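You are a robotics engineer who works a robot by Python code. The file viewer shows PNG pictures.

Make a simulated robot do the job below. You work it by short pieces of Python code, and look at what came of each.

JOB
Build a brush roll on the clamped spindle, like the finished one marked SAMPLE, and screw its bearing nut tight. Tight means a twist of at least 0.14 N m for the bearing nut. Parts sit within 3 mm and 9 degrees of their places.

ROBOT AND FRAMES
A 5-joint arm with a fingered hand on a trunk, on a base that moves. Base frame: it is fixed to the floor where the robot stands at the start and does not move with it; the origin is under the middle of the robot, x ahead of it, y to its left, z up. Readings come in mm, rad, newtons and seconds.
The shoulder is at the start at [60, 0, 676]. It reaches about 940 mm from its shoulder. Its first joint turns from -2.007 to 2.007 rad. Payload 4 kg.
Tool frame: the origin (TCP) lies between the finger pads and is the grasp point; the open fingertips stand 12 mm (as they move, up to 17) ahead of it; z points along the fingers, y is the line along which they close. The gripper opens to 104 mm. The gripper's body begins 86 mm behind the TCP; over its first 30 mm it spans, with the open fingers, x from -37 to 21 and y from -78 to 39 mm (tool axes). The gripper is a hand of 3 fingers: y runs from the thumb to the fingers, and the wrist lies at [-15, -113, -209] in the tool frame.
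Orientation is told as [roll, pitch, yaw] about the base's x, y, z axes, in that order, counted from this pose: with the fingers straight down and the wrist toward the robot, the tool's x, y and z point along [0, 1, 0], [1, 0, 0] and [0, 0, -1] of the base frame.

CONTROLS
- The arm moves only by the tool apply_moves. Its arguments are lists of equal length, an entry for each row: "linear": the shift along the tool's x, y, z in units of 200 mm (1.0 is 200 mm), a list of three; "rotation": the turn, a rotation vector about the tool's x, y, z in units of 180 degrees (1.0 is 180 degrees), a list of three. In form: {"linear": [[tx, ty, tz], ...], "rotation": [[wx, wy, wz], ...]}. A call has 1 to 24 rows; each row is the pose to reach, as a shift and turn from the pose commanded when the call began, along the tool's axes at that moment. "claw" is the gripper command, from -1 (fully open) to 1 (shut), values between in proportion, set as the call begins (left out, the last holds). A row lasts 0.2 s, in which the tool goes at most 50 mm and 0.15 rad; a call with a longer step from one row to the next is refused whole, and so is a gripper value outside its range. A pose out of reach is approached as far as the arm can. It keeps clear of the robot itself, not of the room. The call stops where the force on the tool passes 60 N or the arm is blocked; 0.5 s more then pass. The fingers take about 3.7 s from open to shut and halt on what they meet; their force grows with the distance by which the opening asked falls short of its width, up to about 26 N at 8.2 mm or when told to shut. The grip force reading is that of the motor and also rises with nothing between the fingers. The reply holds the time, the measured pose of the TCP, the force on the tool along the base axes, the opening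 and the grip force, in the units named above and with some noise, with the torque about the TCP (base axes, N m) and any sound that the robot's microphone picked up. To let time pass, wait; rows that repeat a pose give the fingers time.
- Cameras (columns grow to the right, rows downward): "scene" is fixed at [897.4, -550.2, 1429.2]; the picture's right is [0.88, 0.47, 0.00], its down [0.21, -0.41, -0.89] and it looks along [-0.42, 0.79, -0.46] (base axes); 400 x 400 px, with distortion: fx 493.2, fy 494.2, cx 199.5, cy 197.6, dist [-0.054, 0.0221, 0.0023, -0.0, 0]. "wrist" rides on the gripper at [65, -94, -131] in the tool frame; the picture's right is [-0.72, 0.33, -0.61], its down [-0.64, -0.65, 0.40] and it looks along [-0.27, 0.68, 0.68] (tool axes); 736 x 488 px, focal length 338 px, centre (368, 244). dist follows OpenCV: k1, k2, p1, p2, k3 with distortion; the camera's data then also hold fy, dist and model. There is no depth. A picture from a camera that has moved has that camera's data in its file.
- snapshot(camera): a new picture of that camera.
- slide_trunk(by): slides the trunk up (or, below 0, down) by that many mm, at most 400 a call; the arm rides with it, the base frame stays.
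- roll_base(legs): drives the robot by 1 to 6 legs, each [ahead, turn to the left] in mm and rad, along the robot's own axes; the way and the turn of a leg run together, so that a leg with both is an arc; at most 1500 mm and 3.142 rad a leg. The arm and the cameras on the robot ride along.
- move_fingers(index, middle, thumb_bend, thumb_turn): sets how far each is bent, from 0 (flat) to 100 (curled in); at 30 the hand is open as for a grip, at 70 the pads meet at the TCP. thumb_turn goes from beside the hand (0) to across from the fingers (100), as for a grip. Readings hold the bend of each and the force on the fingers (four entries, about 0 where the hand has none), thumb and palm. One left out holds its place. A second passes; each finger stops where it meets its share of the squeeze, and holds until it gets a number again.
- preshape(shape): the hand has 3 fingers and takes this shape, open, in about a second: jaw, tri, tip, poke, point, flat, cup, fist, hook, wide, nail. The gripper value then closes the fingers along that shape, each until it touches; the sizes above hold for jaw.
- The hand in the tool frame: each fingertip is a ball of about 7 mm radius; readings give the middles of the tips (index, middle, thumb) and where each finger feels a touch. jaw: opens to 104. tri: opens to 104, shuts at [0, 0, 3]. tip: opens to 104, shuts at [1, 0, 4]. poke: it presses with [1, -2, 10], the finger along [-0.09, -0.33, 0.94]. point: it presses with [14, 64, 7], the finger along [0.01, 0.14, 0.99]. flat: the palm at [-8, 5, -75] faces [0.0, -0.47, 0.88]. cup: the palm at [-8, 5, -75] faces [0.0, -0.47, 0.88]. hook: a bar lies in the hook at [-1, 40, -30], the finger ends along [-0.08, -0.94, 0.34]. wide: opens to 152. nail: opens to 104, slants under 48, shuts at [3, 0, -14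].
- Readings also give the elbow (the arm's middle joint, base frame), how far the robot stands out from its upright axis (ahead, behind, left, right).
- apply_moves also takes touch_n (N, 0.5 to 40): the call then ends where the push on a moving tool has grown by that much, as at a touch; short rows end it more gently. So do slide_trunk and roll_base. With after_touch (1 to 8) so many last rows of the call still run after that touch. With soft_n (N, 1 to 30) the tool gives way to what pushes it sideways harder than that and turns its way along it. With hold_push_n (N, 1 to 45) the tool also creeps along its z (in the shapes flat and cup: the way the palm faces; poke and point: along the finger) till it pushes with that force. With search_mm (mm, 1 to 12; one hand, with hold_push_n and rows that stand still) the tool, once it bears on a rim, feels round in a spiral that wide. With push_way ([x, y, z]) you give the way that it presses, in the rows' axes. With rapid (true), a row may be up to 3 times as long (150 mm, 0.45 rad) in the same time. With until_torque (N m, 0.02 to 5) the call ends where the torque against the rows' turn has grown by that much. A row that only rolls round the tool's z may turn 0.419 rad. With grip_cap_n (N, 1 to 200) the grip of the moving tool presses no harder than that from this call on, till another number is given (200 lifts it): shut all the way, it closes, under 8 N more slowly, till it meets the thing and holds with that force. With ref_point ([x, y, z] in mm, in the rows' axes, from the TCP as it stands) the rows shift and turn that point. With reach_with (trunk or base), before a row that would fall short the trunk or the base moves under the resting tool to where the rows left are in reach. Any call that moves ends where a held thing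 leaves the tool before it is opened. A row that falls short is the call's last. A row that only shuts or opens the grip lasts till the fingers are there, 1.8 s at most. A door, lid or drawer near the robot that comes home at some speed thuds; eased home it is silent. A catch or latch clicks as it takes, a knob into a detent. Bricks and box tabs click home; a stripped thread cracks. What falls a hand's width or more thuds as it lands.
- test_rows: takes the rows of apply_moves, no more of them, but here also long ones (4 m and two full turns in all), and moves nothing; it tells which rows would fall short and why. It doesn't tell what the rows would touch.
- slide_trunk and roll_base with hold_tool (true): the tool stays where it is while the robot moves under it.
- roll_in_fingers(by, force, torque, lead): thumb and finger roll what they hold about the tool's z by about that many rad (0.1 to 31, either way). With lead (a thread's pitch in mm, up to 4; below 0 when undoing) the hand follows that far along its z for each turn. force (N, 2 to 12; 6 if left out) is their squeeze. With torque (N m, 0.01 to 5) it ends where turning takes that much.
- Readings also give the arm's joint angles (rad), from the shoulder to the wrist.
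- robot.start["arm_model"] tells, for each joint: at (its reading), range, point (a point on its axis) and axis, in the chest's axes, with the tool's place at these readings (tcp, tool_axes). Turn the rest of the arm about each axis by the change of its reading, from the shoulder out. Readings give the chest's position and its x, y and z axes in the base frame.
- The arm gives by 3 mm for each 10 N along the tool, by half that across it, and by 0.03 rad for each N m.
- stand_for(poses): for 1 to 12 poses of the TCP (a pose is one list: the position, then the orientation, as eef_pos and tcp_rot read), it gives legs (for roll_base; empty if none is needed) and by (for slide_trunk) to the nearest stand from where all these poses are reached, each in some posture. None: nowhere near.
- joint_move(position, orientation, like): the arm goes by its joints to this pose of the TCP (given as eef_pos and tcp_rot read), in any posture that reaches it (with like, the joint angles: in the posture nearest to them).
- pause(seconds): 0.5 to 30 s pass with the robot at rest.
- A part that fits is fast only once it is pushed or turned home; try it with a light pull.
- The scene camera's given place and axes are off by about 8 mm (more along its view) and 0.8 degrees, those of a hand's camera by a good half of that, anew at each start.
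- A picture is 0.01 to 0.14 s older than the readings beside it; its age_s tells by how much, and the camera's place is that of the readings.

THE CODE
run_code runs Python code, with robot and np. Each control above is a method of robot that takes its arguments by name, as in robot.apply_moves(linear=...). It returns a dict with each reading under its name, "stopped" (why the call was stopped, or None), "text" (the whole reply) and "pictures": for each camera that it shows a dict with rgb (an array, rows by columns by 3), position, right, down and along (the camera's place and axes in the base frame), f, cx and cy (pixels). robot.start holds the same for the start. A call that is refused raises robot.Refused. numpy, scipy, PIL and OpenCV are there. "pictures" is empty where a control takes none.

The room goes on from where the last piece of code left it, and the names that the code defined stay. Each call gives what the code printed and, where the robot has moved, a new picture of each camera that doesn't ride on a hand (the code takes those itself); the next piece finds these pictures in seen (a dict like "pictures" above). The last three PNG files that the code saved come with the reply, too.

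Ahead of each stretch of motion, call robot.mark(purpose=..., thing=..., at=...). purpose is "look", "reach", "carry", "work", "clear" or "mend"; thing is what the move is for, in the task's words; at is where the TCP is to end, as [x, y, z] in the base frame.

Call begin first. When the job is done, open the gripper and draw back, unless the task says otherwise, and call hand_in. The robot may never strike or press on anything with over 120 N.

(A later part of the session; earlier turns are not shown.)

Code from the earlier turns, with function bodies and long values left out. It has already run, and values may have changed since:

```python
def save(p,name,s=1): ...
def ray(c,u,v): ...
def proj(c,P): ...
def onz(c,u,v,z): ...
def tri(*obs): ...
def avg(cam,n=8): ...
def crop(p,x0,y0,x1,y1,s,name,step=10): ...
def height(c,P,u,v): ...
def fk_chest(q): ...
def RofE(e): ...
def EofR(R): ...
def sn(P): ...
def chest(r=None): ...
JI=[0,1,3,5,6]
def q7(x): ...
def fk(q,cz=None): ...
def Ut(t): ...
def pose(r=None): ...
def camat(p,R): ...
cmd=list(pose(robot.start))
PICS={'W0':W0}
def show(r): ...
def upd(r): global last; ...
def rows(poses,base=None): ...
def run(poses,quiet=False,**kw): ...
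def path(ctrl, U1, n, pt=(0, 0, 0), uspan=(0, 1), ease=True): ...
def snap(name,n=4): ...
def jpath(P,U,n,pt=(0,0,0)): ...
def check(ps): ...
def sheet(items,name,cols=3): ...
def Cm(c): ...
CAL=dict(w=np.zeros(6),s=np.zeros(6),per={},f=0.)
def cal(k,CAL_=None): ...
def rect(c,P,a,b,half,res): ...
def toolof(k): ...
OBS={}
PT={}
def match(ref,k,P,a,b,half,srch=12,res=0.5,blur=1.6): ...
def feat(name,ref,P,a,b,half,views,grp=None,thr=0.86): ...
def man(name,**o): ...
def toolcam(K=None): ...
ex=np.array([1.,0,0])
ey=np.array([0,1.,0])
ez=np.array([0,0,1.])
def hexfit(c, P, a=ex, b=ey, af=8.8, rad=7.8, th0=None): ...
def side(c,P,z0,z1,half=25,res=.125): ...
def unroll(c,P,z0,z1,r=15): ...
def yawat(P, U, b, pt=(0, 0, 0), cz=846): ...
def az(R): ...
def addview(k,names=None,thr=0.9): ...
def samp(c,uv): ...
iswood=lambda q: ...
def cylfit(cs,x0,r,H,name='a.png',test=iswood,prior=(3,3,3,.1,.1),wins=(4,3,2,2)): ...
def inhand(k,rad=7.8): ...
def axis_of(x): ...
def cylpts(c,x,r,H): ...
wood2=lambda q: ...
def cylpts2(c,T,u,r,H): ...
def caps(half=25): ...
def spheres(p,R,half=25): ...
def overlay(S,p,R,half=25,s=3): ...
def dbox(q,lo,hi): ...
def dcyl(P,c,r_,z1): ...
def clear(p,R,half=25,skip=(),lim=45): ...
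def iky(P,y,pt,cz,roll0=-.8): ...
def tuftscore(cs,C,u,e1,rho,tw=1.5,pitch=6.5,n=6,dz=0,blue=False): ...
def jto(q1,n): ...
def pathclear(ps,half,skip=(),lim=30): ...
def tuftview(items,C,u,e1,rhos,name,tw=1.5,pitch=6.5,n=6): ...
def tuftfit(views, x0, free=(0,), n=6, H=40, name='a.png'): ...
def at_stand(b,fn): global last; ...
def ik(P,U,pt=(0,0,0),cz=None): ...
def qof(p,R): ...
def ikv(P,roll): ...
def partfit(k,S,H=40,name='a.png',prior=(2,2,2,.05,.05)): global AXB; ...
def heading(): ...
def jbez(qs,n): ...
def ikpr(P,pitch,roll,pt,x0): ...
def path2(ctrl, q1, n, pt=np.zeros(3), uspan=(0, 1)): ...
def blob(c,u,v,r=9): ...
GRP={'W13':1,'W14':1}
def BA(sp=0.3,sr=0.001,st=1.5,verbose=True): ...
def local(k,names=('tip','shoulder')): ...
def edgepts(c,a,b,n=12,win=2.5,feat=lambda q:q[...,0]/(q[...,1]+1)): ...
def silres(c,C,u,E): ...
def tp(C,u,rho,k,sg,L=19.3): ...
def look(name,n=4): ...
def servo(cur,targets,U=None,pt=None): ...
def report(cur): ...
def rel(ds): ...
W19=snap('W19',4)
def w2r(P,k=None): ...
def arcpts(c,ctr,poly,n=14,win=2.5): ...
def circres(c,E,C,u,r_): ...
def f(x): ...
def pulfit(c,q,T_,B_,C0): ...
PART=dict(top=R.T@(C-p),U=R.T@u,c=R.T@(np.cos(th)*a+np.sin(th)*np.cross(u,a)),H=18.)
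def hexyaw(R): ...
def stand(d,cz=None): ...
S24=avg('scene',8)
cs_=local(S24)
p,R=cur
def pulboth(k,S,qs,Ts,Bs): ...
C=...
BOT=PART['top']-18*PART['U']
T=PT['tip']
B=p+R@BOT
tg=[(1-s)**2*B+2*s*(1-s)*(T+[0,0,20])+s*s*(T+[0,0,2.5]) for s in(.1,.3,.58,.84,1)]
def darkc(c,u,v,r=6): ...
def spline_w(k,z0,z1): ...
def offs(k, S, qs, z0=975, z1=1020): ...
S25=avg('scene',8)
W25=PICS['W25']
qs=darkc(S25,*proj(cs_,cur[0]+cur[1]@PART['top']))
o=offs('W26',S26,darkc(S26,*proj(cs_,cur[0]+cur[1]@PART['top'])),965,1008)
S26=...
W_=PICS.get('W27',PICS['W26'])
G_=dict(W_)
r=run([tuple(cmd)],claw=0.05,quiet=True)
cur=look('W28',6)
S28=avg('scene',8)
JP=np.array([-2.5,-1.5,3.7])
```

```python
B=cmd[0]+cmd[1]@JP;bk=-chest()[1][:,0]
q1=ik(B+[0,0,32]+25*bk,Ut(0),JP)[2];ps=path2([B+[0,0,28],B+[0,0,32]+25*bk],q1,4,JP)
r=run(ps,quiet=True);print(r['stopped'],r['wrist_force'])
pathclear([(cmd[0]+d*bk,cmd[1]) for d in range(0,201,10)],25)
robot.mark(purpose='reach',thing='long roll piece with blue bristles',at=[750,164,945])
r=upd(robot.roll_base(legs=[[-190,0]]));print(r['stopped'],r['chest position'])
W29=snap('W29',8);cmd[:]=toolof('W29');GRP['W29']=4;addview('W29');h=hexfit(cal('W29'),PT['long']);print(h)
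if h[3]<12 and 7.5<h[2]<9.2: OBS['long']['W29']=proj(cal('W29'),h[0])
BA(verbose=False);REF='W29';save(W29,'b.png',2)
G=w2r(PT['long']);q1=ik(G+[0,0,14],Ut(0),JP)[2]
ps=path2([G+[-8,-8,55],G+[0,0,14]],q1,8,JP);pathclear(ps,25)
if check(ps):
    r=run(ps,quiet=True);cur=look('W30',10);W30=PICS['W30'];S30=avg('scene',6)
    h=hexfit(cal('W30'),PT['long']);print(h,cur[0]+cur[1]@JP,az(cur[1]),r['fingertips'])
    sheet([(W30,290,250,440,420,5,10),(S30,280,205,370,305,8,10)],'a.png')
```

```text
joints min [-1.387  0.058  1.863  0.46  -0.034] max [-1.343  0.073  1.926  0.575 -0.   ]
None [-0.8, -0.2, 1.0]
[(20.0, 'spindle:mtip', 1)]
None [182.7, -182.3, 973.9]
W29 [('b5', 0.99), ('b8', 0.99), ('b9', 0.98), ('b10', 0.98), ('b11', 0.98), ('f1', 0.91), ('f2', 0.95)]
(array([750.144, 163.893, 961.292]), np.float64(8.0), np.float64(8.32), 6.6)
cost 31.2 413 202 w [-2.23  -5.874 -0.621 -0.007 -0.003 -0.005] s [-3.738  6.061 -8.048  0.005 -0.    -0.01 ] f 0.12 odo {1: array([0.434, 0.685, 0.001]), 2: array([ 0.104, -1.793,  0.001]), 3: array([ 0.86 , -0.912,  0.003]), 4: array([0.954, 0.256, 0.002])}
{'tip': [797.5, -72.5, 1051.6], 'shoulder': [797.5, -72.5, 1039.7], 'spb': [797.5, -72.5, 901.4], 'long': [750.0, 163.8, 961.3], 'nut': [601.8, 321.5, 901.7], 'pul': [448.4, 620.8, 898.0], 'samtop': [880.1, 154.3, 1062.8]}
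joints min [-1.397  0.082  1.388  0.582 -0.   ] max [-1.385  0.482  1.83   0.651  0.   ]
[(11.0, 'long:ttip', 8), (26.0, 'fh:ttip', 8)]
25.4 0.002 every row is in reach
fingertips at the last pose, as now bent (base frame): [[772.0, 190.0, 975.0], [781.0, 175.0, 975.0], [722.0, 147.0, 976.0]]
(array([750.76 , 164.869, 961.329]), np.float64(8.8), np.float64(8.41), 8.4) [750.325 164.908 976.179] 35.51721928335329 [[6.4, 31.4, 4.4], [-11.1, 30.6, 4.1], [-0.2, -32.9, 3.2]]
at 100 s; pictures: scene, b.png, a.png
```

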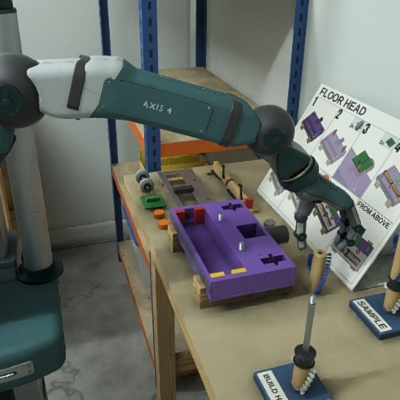

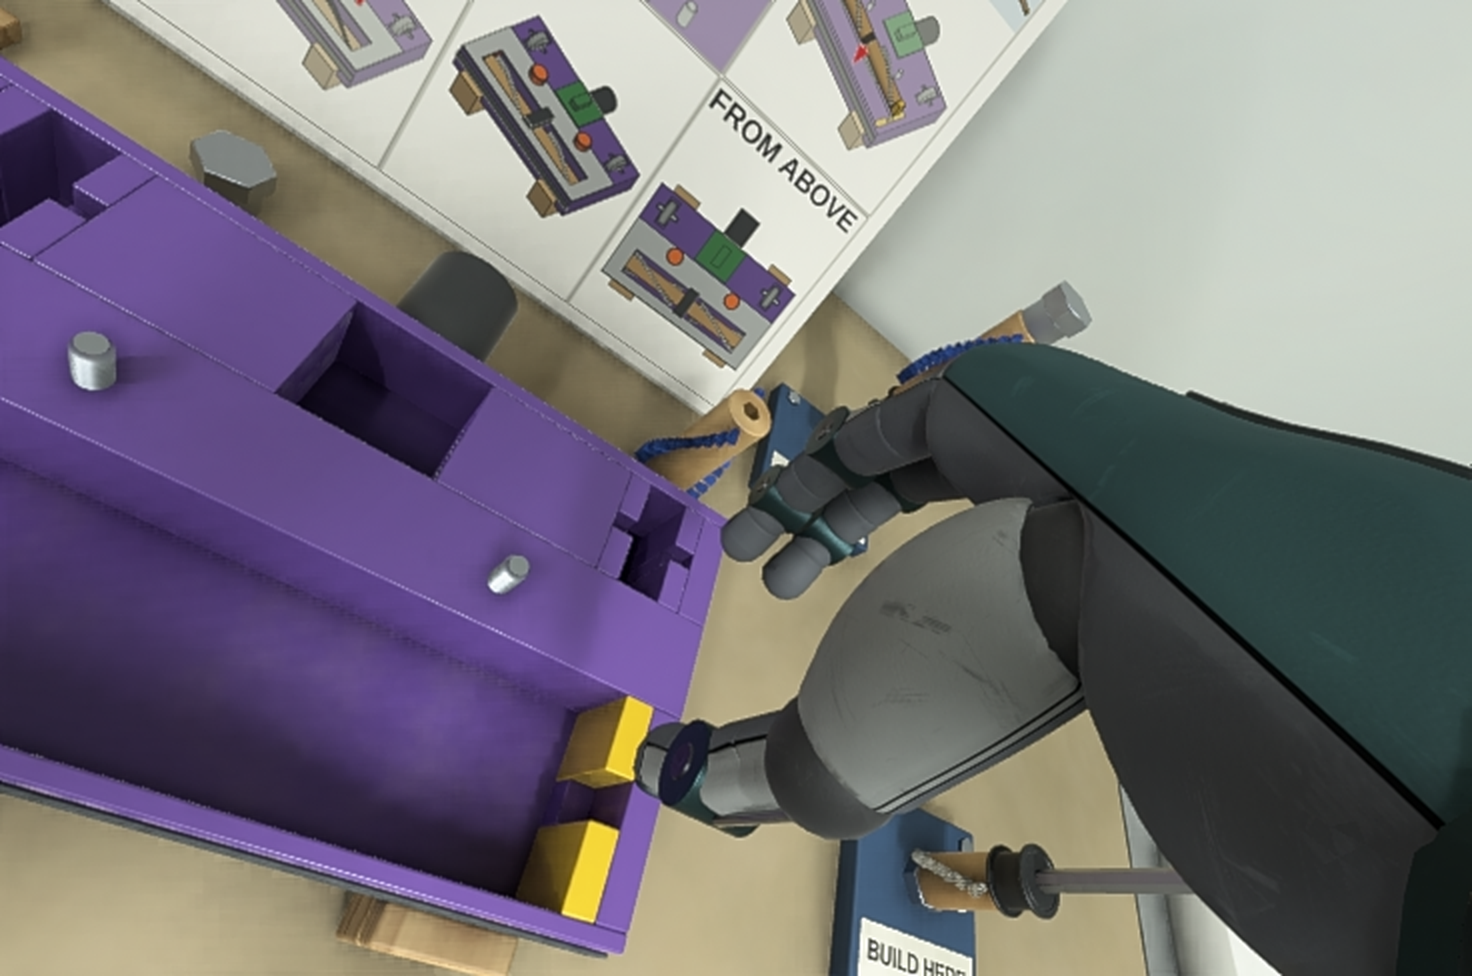

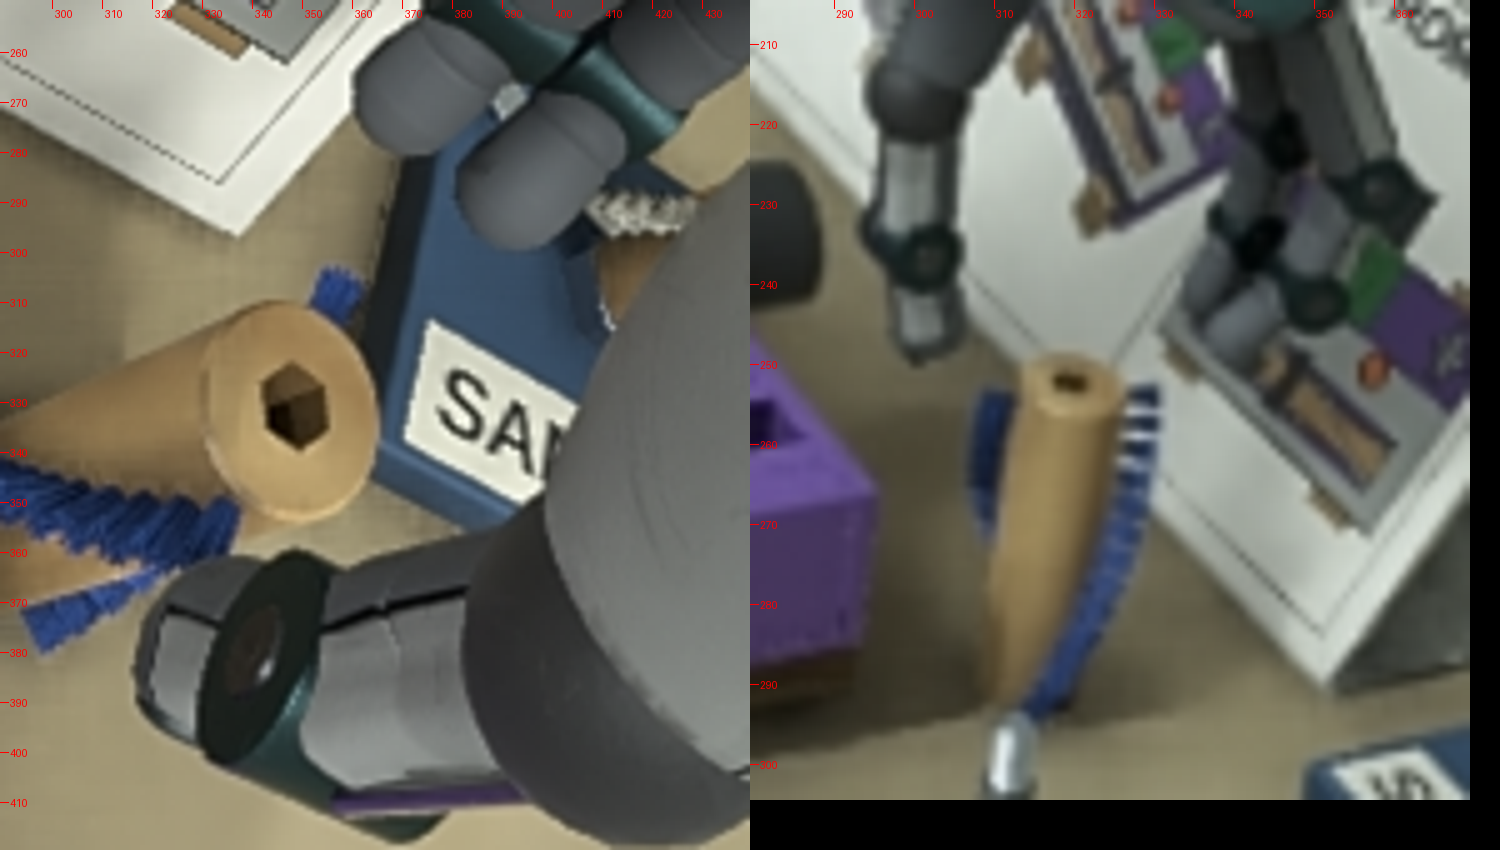

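```python
BOT=JP;d=(h[0]-(cur[0]+cur[1]@JP))[:2]
r=run(rel([np.r_[d,-z] for z in(6,17,29,36)]),quiet=True);print(r['stopped'],r['wrist_force'],r['finger forces'])
if not r['stopped'] and max(r['finger forces'])<1: r=run([tuple(cmd)],claw=1,grip_cap_n=8)
cur=look('W31',10);W31=PICS['W31'];S31=avg('scene',8)
h=hexfit(cal('W31'),h[0]);print(h,az(cur[1]),cur[1].T@(h[0]-cur[0]))
AXB=np.eye(3)
x0=cylfit([cal('W30'),cal(S30)],np.r_[PT['long'],0,0],12,81,'/tmp/t.bmp',test=wood2)
x=cylfit([cal('W31'),cal(S31)],np.r_[h[0],0,0],12,81,'a.png',test=wood2)
```

```text
None [0.3, 0.5, 0.1] [0.0, 0.0, 0.0, 0.1, 0.0, 0.0]
{'stopped': None, 'time': 102.4, 'eef_pos': [750.0, 166.4, 944.1], 'tcp_rot': [0.002, 0.004, 0.619], 'wrist_force': [-0.8, -0.2, 0.8], 'moment': [-0.03, -0.04, 0.01], 'gripper_width': 27.0, 'grip_force': 5.5, 'finger forces': [2.8, 3.9, 0.0, 0.1, 6.6, 0.0], 'fingertips': [[6.3, 18.9, 3.6], [-11.5, 18.7, 4.8], [0.1, -24.3, 3.2]], 'bend': [61.0, 60.0, 58.0, 100.0], 'joint angles': [-1.398, 0.504, 0.0, 1.454, 0.0, 0.539, 0.002], 'chest position': [182.9, -182.5, 973.9]}
{'mean force': [0.03, -0.2, 0.31], 'touch': [[5.0, 13.4, 4.1], [-10.4, 13.4, 4.2], [-0.7, -18.2, 3.2]], "joints allow a turn about the tool's z of": [0.0, 0.0]}
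cmd [749.881 166.568 943.375] [-0.     0.     0.618]
(array([750.713, 163.535, 961.329]), np.float64(7.8), np.float64(8.26), 7.0) 35.50088343725064 [ -1.837  -2.442 -18.893]
top [750.368 164.708 961.529] lean deg [ 0.114 -0.079] sd [0.18  0.061 0.203] [0.145 0.086]
top [750.163 163.439 961.145] lean deg [ 0.62  -0.569] sd [0.151 0.102 0.147] [0.138 0.114]
at 102 s; pictures: scene, a.png
```

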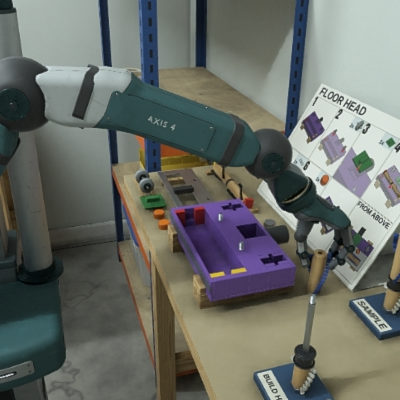

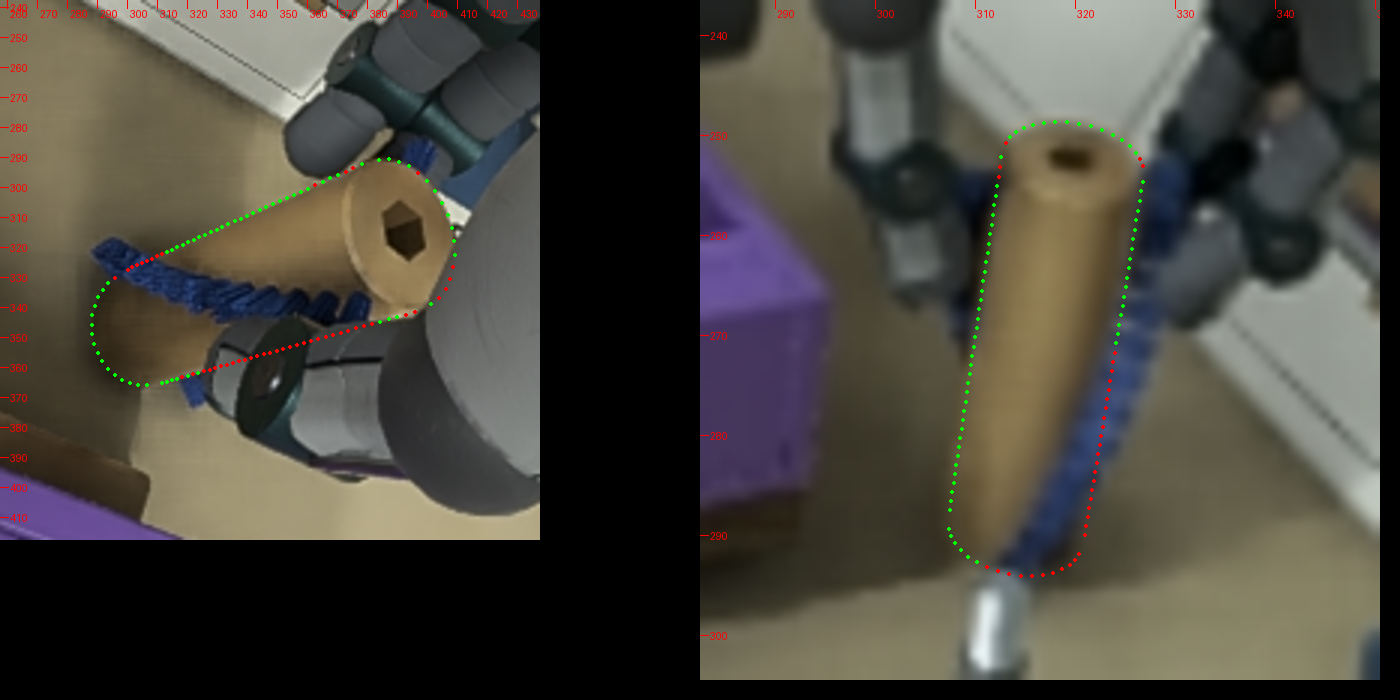

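```python
p,R=cur;u=axis_of(x);th=np.radians(7.8)
PART=dict(top=R.T@(x[:3]-p),U=R.T@u,c=R.T@np.array([np.cos(th),np.sin(th),0]),H=81.);BOT=PART['top']-81*PART['U'];PART['C']=PART['top']-40.5*PART['U']
B=cmd[0]+cmd[1]@BOT;T=w2r(PT['tip']);q1=ik(T+[0,0,7],PART['U'],BOT)[2]
ps=path2([B+[0,0,150],T+[-6,30,45],T+[0,0,7]],q1,17,BOT);pathclear(ps,16,skip=('long',));print(np.array([p+R@BOT-T for p,R in ps[-7:]]))
if check(ps):
    robot.mark(purpose='carry',thing='long roll piece with blue bristles',at=[799,-70,1022])
    r=run(ps);cur=look('W32',10);W32=PICS['W32'];S32=avg('scene',8);report(cur)
    C,u=partfit('W32',S32,81);inhand('W32');print(spline_w('W32',972,1010).round(1))
    sheet([(W32,220,270,430,420,5,10),(S32,285,215,355,315,8,10)],'b.png')
```

```text
joints min [-1.397  0.268  1.17   0.558 -0.02 ] max [-1.017  0.502  1.436  0.997 -0.001]
[(21.0, 'fh:thumb', 1), (27.0, 'run:ttip', 1)]
[[-21.352 104.093  20.371]
 [-15.99   78.136  25.436]
 [-11.042  54.124  27.359]
 [ -6.731  33.127  25.583]
 [ -3.348  16.563  20.191]
 [ -1.128   5.612  12.931]
 [ -0.     -0.      7.   ]]
30.0 0.043 every row is in reach
fingertips at the last pose, as now bent (base frame): [[816.0, -60.0, 1117.0], [820.0, -77.0, 1117.0], [776.0, -77.0, 1118.0]]
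{'stopped': None, 'time': 106.4, 'eef_pos': [796.4, -70.7, 1121.9], 'tcp_rot': [-0.01, 0.001, 0.256], 'wrist_force': [-0.6, -0.1, -0.1], 'moment': [0.01, -0.01, 0.01], 'gripper_width': 23.5, 'grip_force': 5.5, 'finger forces': [2.5, 3.9, 0.0, 0.0, 6.3, 0.1], 'fingertips': [[6.3, 18.9, 3.6], [-11.5, 18.7, 4.8], [0.4, -25.0, 4.2]], 'bend': [61.0, 61.0, 59.0, 100.0], 'joint angles': [-1.018, 0.26, 0.0, 1.307, 0.0, 0.93, -0.021], 'chest position': [183.0, -182.6, 973.9]}
{'touch': [[3.7, 14.3, 4.1], [-9.5, 13.9, 3.7], [-1.5, -19.3, 3.8]], "joints allow a turn about the tool's z of": [0.0, 0.0]}
cmd [ 799.158  -70.685 1121.199] [-0.012 -0.001  0.254]
bottom-tip [-0.965 -1.834  7.348] lean [ 0.113 -0.016] az 14.8
top [ 797.934  -74.727 1138.283] lean deg [0.426 0.918] sd [0.113 0.099 0.124] [0.101 0.129]
in tool C [-2.376 -2.216 23.48 ] U [ 0.004  0.009 -1.   ] | world [ 797.728  -75.42  1097.79 ] [0.005 0.017 1.   ]
hex (array([ 796.565,  -74.011, 1139.966]), np.float64(47.6), np.float64(8.26), 8.4) in tool [ -1.207  -3.004 -18.713] expected yaw 47.08487983305314 u [ 0.002 -0.     1.   ]
[-2.5 -2.4 -2.4 -2.5 -2.4 -2.4  0.3  0.9  0.8  0.9  1.7 -2.6 -2.4 -2.4]
at 106 s; pictures: scene, a.png
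```

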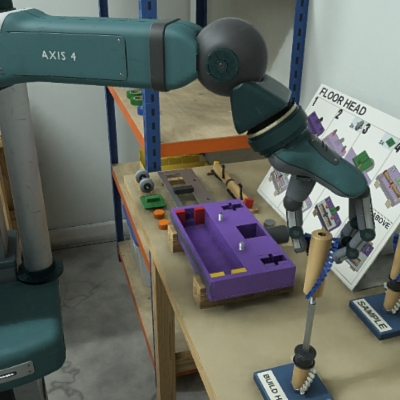

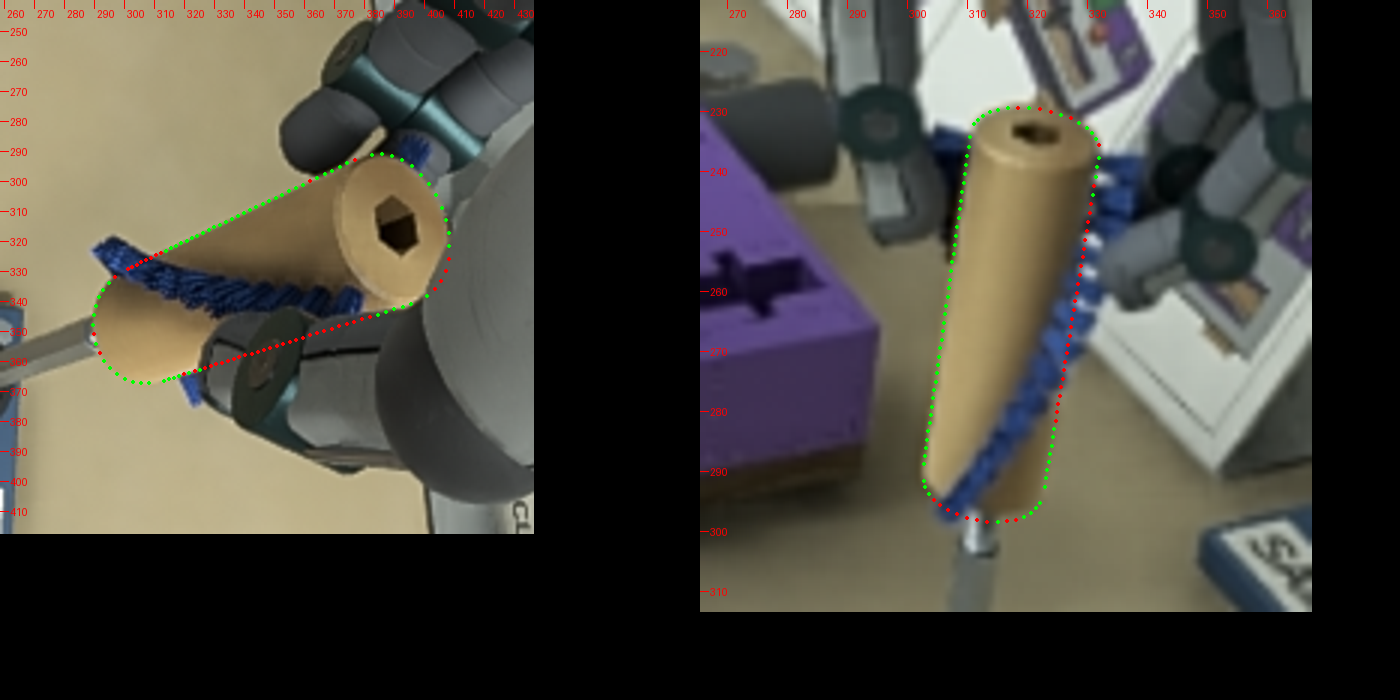

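```python
def tie(k,z0=972,z1=1020):
    for _ in range(2):
        e=spline_w(k,z0,z1);c=cal(k);P=np.r_[PT['tip'][:2],(z0+z1)/2];m=proj(c,P);t=proj(c,P+ez)-m;t/=np.linalg.norm(t);n=np.array([t[1],-t[0]])
        v=np.cross(P-c['position'],ez);v/=np.linalg.norm(v);CAL['per'][k][:3]-=v*np.median(e)/((proj(c,P+v)-m)@n)
    print('tie',e.round(1),CAL['per'][k][:3]);return toolof(k)
def longfit(k,S,z1=1020,name='a.png'):
    global AXB
    p,R=tie(k,968,z1);AXB=np.eye(3);u=R@PART['U']
    x=cylfit([cal(k),local(S)],np.r_[p+R@PART['top'],u[:2]],12,81,name,test=wood2,wins=(4,3,2,2),prior=(2,2,2,.05,.05));u=axis_of(x)
    print('bottom-tip',x[:3]-81*u-PT['tip'],'hex',hexfit(cal(k),x[:3])[1:]);return (p,R),x[:3],u
cur,A,u=longfit('W32',S32);p,R=cur
PART.update(top=R.T@(A-p),U=R.T@u);BOT=PART['top']-81*PART['U']
sheet([(W32,240,300,340,400,8,10),(S32,295,275,335,315,20,5)],'b.png')
print(proj(local(S32),A-81*u),proj(local(S32),PT['tip']+[0,0,6]))
```

```text
tie [-0.4 -0.2 -0.1 -0.1 -0.1 -0.   1.   0.5  1.1 -0.1  0.1  0.1 -0.  -0. ] [ 1.386  1.379 -0.171]
top [ 797.173  -72.452 1139.544] lean deg [-0.216  1.281] sd [0.131 0.092 0.138] [0.132 0.109]
bottom-tip [-0.048 -1.745  6.947] hex (np.float64(47.6), np.float64(8.28), 8.5)
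[313.219 290.729] [313.585 290.58 ]
at 106 s; pictures: a.png, b.png
```

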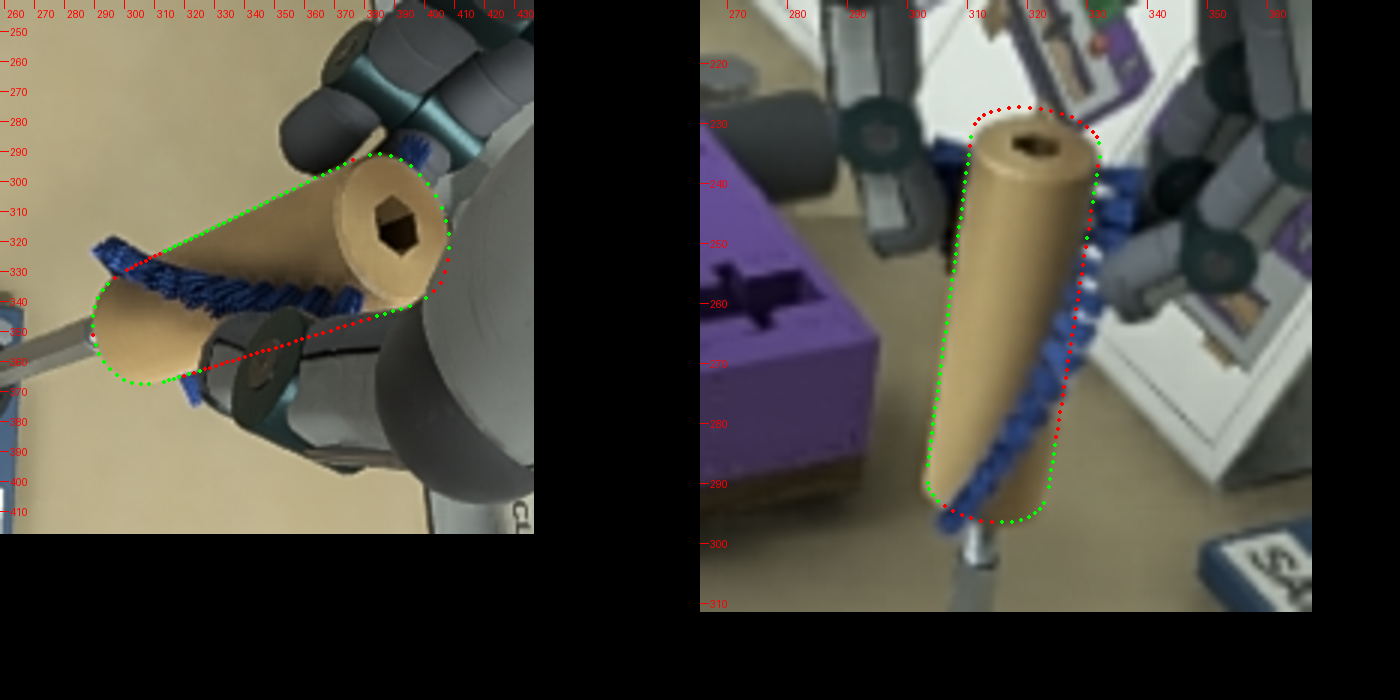

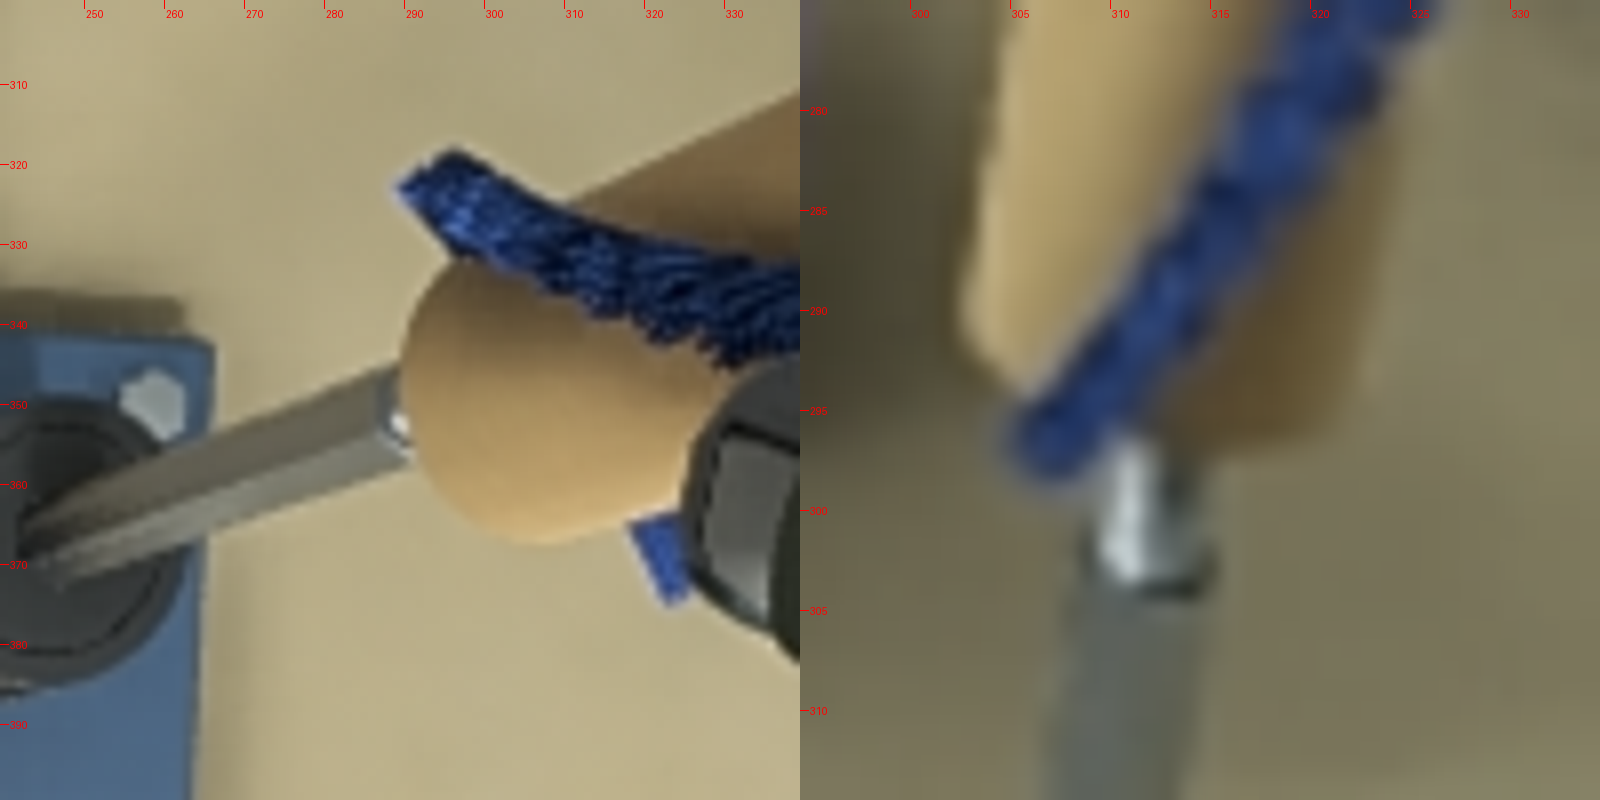

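```python
def longfit(k,S,z1=1020,name='a.png'):
    global AXB
    p,R=tie(k,968,z1);s_=local(S);A=p+R@PART['top'];qs=blob(S,*proj(s_,A),6);qw=proj(cal(k),hexfit(cal(k),A)[0])
    o1,d1=ray(cal(k),*qw);o2,d2=ray(s_,*qs);n=np.cross(d1,d2);dz=((o2-o1)@n)/n[2];CAL['per'][k][2]+=dz;p,R=toolof(k);A=tri((cal(k),*qw),(s_,*qs))[0];print('dz',round(dz,2),qs,A-PT['tip'])
    AXB=np.eye(3);u=R@PART['U']
    x=cylfit([cal(k),s_],np.r_[A,u[:2]],12,81,name,test=wood2,wins=(4,3,2,2),prior=(.2,.2,.2,.05,.05));u=axis_of(x)
    print('bottom-tip',x[:3]-81*u-PT['tip'],'hex',hexfit(cal(k),x[:3])[1:]);return (p,R),x[:3],u
cur,A,u=longfit('W32',S32);p,R=cur;REF='W32'
PART.update(top=R.T@(A-p),U=R.T@u);BOT=PART['top']-81*PART['U'];T=PT['tip']
r=run(servo(cur,[T+[0,0,4],T+[0,0,1.2]]),quiet=True);print(r['stopped'],r['wrist_force'])
cur=look('W33',8);S33=avg('scene',8);cur,A,u=longfit('W33',S33,1015)
```

```text
tie [-0.3 -0.1 -0.  -0.1 -0.   0.   1.   0.6  1.2 -0.1  0.1  0.1  0.  -0. ] [ 1.385  1.379 -0.171]
dz -2.48 [321.507 233.817] [-0.237  0.177 85.889]
top [ 797.133  -72.45  1137.217] lean deg [-0.184  1.231] sd [0.118 0.083 0.134] [0.125 0.1  ]
bottom-tip [-0.132 -1.674  4.619] hex (np.float64(47.6), np.float64(8.27), 8.5)
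None [0.7, -0.8, -0.5]
tie [-0.6 -0.5 -0.4 -0.2  0.   1.5  1.3  0.9  0.2 -0.3 -0.1  0.   0.   0. ] [ 0.655 -0.08  -2.65 ]
dz 2.23 [322.142 237.361] [ 1.107 -0.161 81.764]
top [ 798.368  -72.665 1133.218] lean deg [ 0.174 -0.1  ] sd [0.114 0.084 0.117] [0.105 0.094]
bottom-tip [ 0.597 -0.008  0.601] hex (np.float64(45.0), np.float64(8.24), 8.0)
at 107 s; pictures: scene, a.png
```

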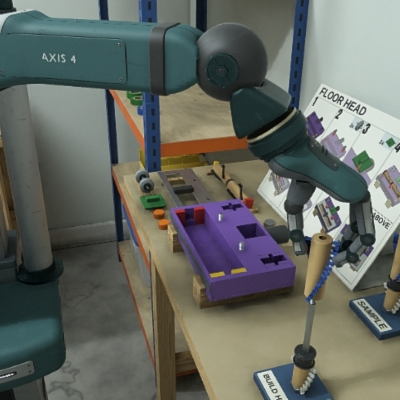

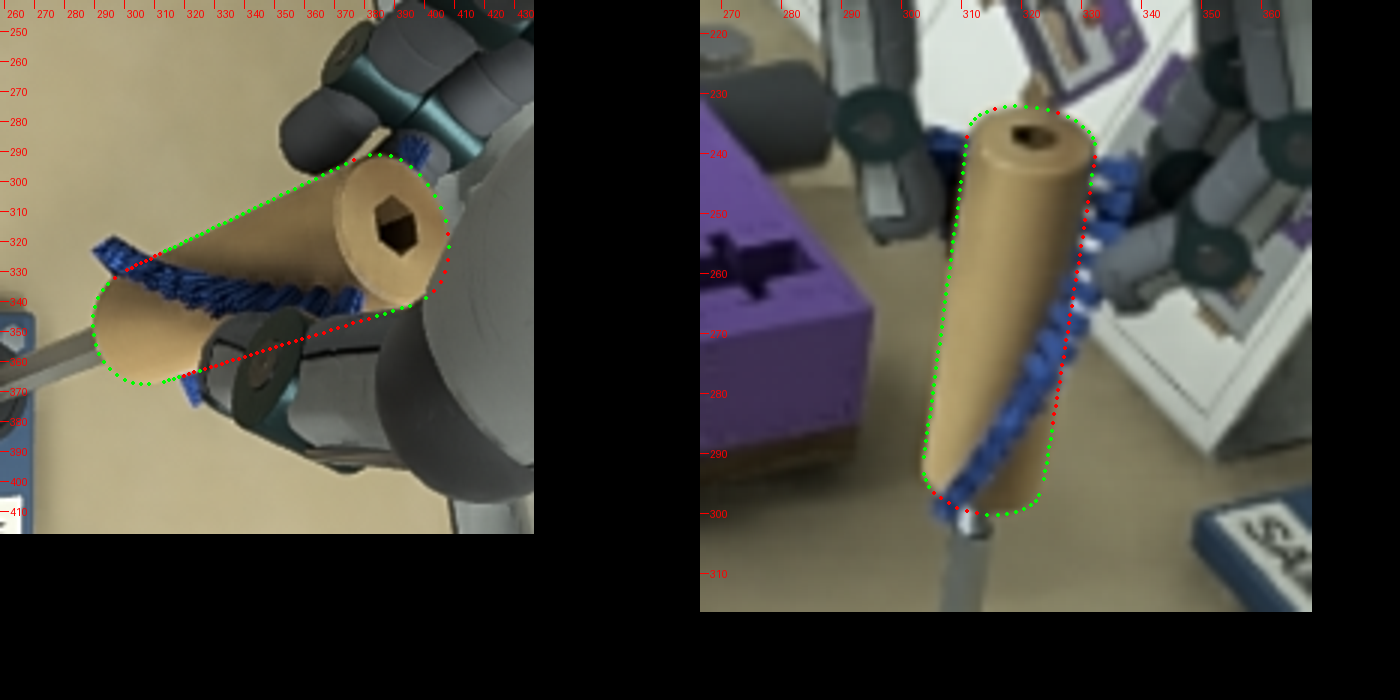

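```python
o=np.array([.6,0.])
r=run(rel([np.r_[-o,-z] for z in(2,6.5,10.5,12,13.3,14.6,16,19,23)]),quiet=True,touch_n=2.5);print(r['stopped'],r['wrist_force'],r['finger forces'])
REF='W33';cur=look('W34',8);S34=avg('scene',8);cur,A,u=longfit('W34',S34,992)
```

```text
None [0.7, -0.5, -0.7] [2.5, 3.9, 0.0, 0.0, 6.1, 0.0]
tie [-0.2 -0.1 -0.1 -0.1 -0.1 -0.1  0.   0.2  0.3  0.4 -0.6  1.4  1.6  0.4] [ 0.703  0.02  -0.417]
dz -1.02 [318.773 254.411] [-0.077  0.411 57.924]
top [ 797.434  -72.293 1109.514] lean deg [ 0.216 -0.266] sd [0.097 0.086 0.093] [0.101 0.096]
bottom-tip [ -0.397   0.599 -23.102] hex (np.float64(45.2), np.float64(8.21), 7.9)
at 110 s; pictures: scene, a.png
```

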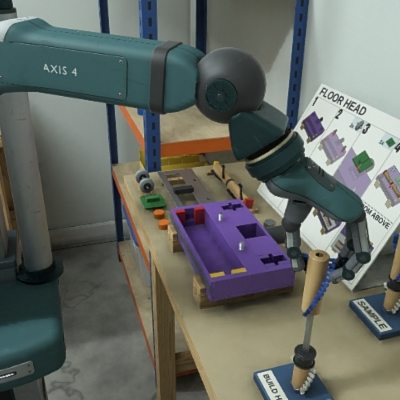

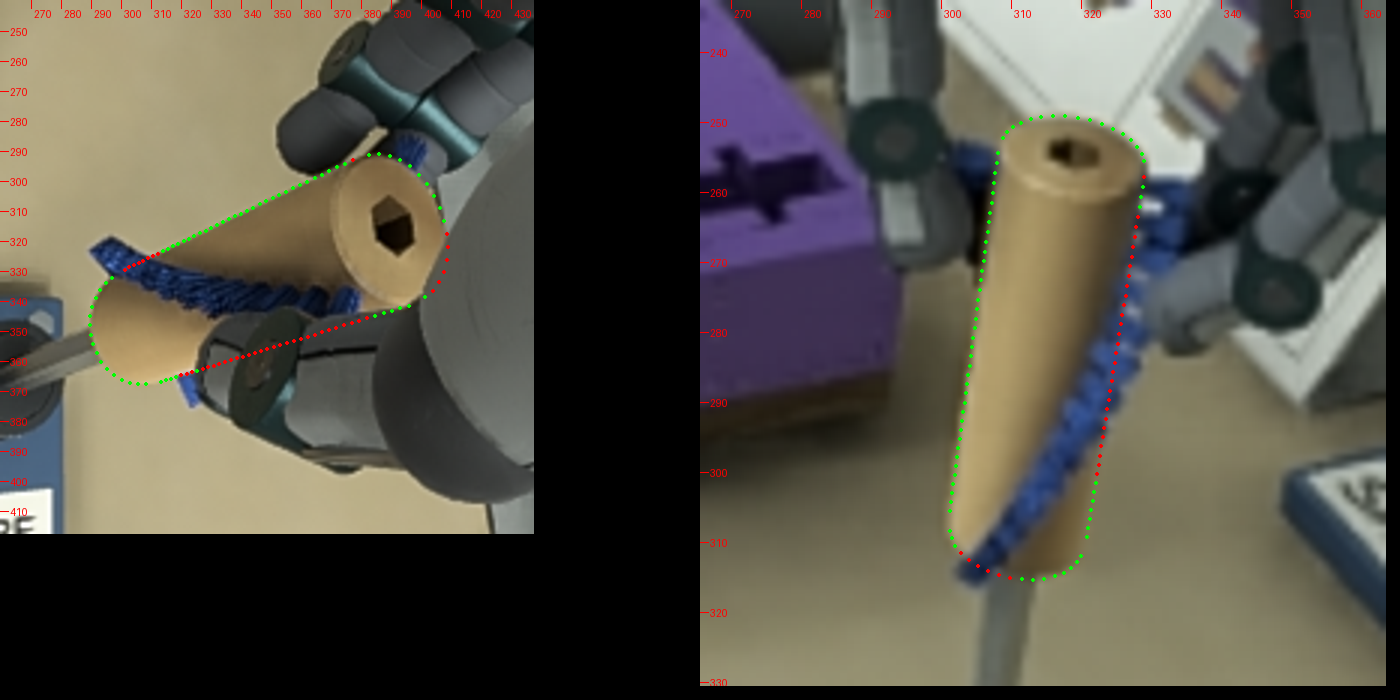

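```python
D=(A-81*u)[2]-(PT['spb'][2]+58)+.8
r=run(rel([(0,0,-z) for z in list(np.linspace(0,D-5,8)[1:])+[D-2.2,D]]),quiet=True,touch_n=5);print(r['stopped'],r['wrist_force'],r['finger forces'],r['eef_pos'])
robot.mark(purpose='clear',thing='long roll piece with blue bristles',at=[780,-40,1075])
r=run([tuple(cmd)],claw=0.0,quiet=True);print(r['gripper_width'],r.get('heard'))
cur=look('W35',8);S35=avg('scene',12)
sheet([(PICS['W35'],250,250,450,420,5,10),(S35,270,270,360,400,7,10)],'a.png');print(proj(local(S35),PT['spb']+[0,0,139]))
for k in('W19','W29'):
    h=hexfit(cal(k),PT['nut'],af=24,rad=15.5,th0=35);print(k,h)
sheet([(W19,155,205,215,265,12,10),(W29,85,50,145,110,12,10)],'b.png')
```

```text
None [-0.9, -0.2, -0.5] [2.5, 3.5, 0.0, 0.0, 6.7, 0.1] [798.6, -69.9, 1025.4]
51.4 None
[311.956 301.833]
W19 (array([601.898, 321.372, 901.675]), np.float64(36.1), np.float64(23.31), 10.1)
W29 (array([601.944, 321.564, 901.675]), np.float64(35.1), np.float64(23.73), 10.0)
at 114 s; pictures: scene, a.png, b.png
```

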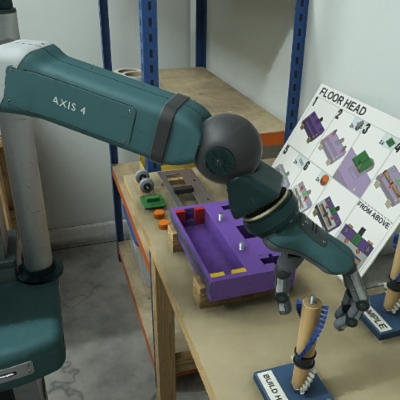

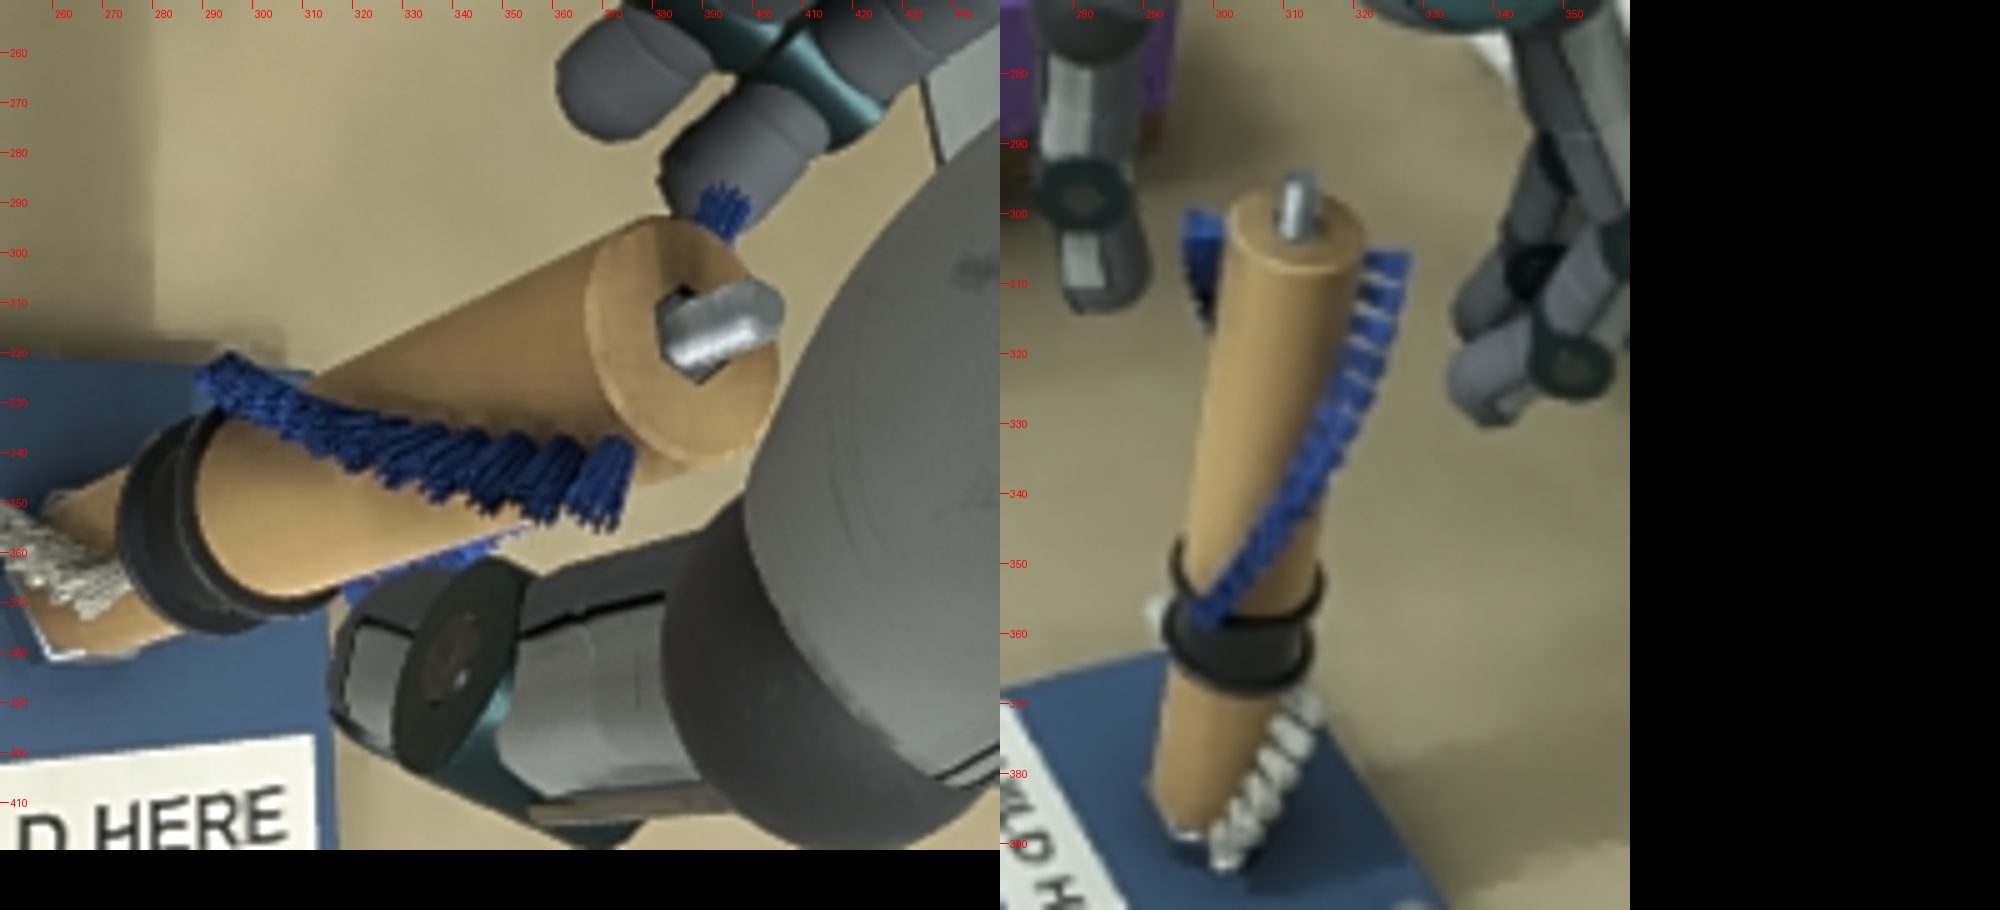

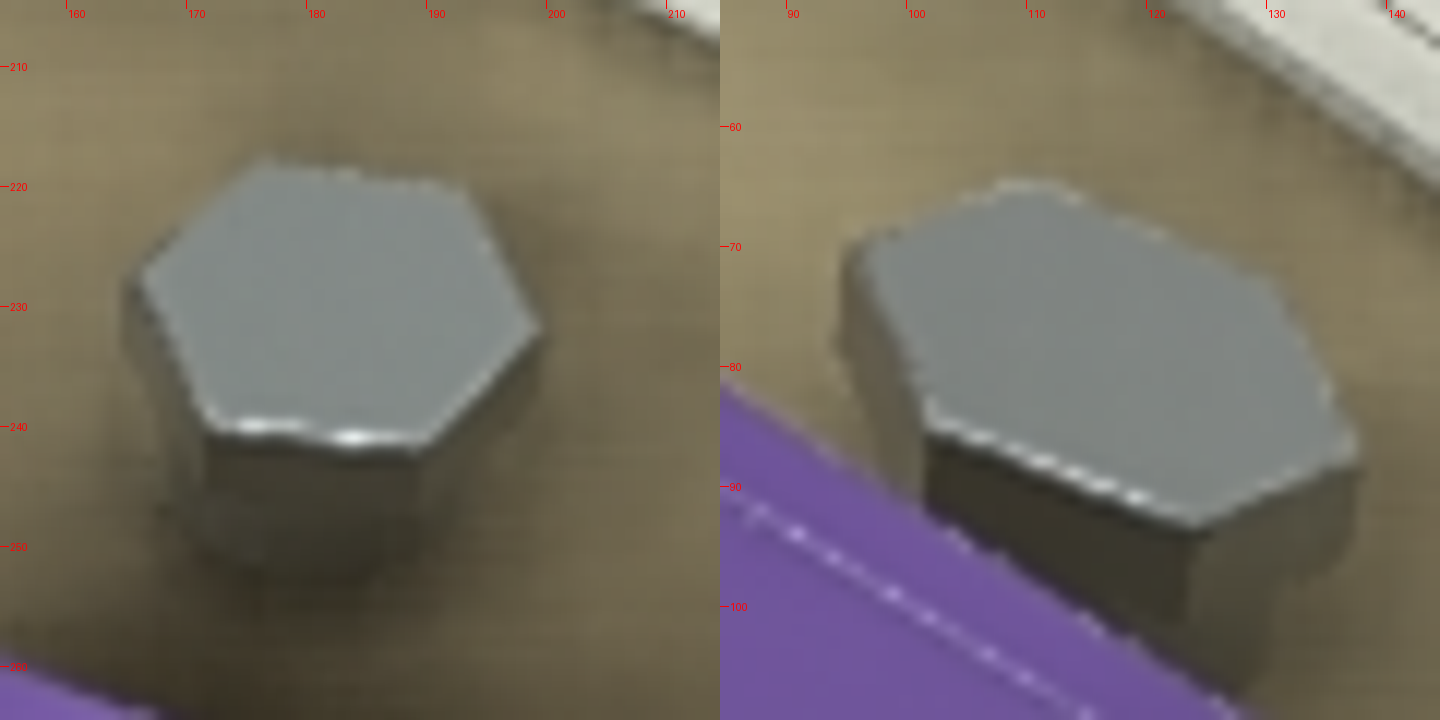

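```python
REF='W29';NP=np.array([0.5,-1.5,3.6]);B=cmd[0]+cmd[1]@NP
E_=B+[-8,25,52];q1=ik(E_,Ut(0),NP)[2];ps=path2([B+[0,0,38],E_],q1,4,NP)
r=run(ps,quiet=True);print(r['stopped'],r['wrist_force'])
robot.mark(purpose='reach',thing='bearing nut',at=[602,322,901])
r=upd(robot.preshape(shape='tip'))
G=w2r(PT['nut']);q1=ik(G+[0,0,15],Ut(0),NP)[2]
ps=path2([(G+[-15,-15,0])*[1,1,0]+[0,0,1085],G+[0,0,80],G+[0,0,15]],q1,17,NP);pathclear(ps,22,lim=40);pathclear(ps[:9],50,lim=40)
if check(ps):
    r=run(ps,claw=0.18,grip_cap_n=5);cur=look('W36',10);W36=PICS['W36'];S36=avg('scene',10)
    print(cur[0]+cur[1]@NP,az(cur[1]),proj(cal('W36'),PT['nut']),[proj(cal(S36),cur[0]+cur[1]@np.array(t)) for t in r['fingertips']])
    sheet([(W36,290,250,440,420,5,10),(S36,230,170,310,250,10,10)],'a.png')
```

```text
joints min [-1.06   0.259  1.434  0.686 -0.   ] max [-1.016  0.268  1.539  0.803  0.016]
None [-0.9, -0.3, 0.6]
joints min [-1.725  0.218  1.25   0.503 -0.   ] max [-1.08   0.562  1.483  0.815 -0.   ]
[(33.0, 'spindle:mtip', 1), (14.0, 'fh:thumb', 17), (14.0, 'run:thumb', 17), (24.0, 'board:mid', 17), (28.0, 'table:mtip', 17)]
[]
43.6 0.072 every row is in reach
fingertips at the last pose, as now bent (base frame): [[637.0, 369.0, 918.0], [608.0, 314.0, 967.0], [568.0, 275.0, 918.0]]
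{'stopped': None, 'time': 120.6, 'eef_pos': [603.0, 321.2, 920.1], 'tcp_rot': [0.002, -0.002, 0.943], 'wrist_force': [-0.3, 0.4, 0.3], 'moment': [0.0, 0.01, 0.0], 'gripper_width': 42.8, 'grip_force': 0.2, 'finger forces': [0.0, 0.0, 0.0, 0.1, 0.1, 0.0], 'fingertips': [[0.2, 28.1, 4.6], [-9.9, -3.6, -47.4], [-0.4, -30.0, 3.4]], 'bend': [53.0, 93.0, 54.0, 100.0], 'joint angles': [-1.724, 0.557, 0.0, 1.442, 0.0, 0.494, 0.003], 'chest position': [182.9, -182.5, 973.9]}
{"joints allow a turn about the tool's z of": [0.0, 0.0]}
cmd [603.08  322.594 920.572] [0.    0.    0.944]
[602.269 322.17  915.453] 54.17282936545445 [344.656 328.592] [array([281.697, 213.273]), array([273.827, 196.62 ]), array([259.016, 218.661])]
at 121 s; pictures: scene, a.png
```

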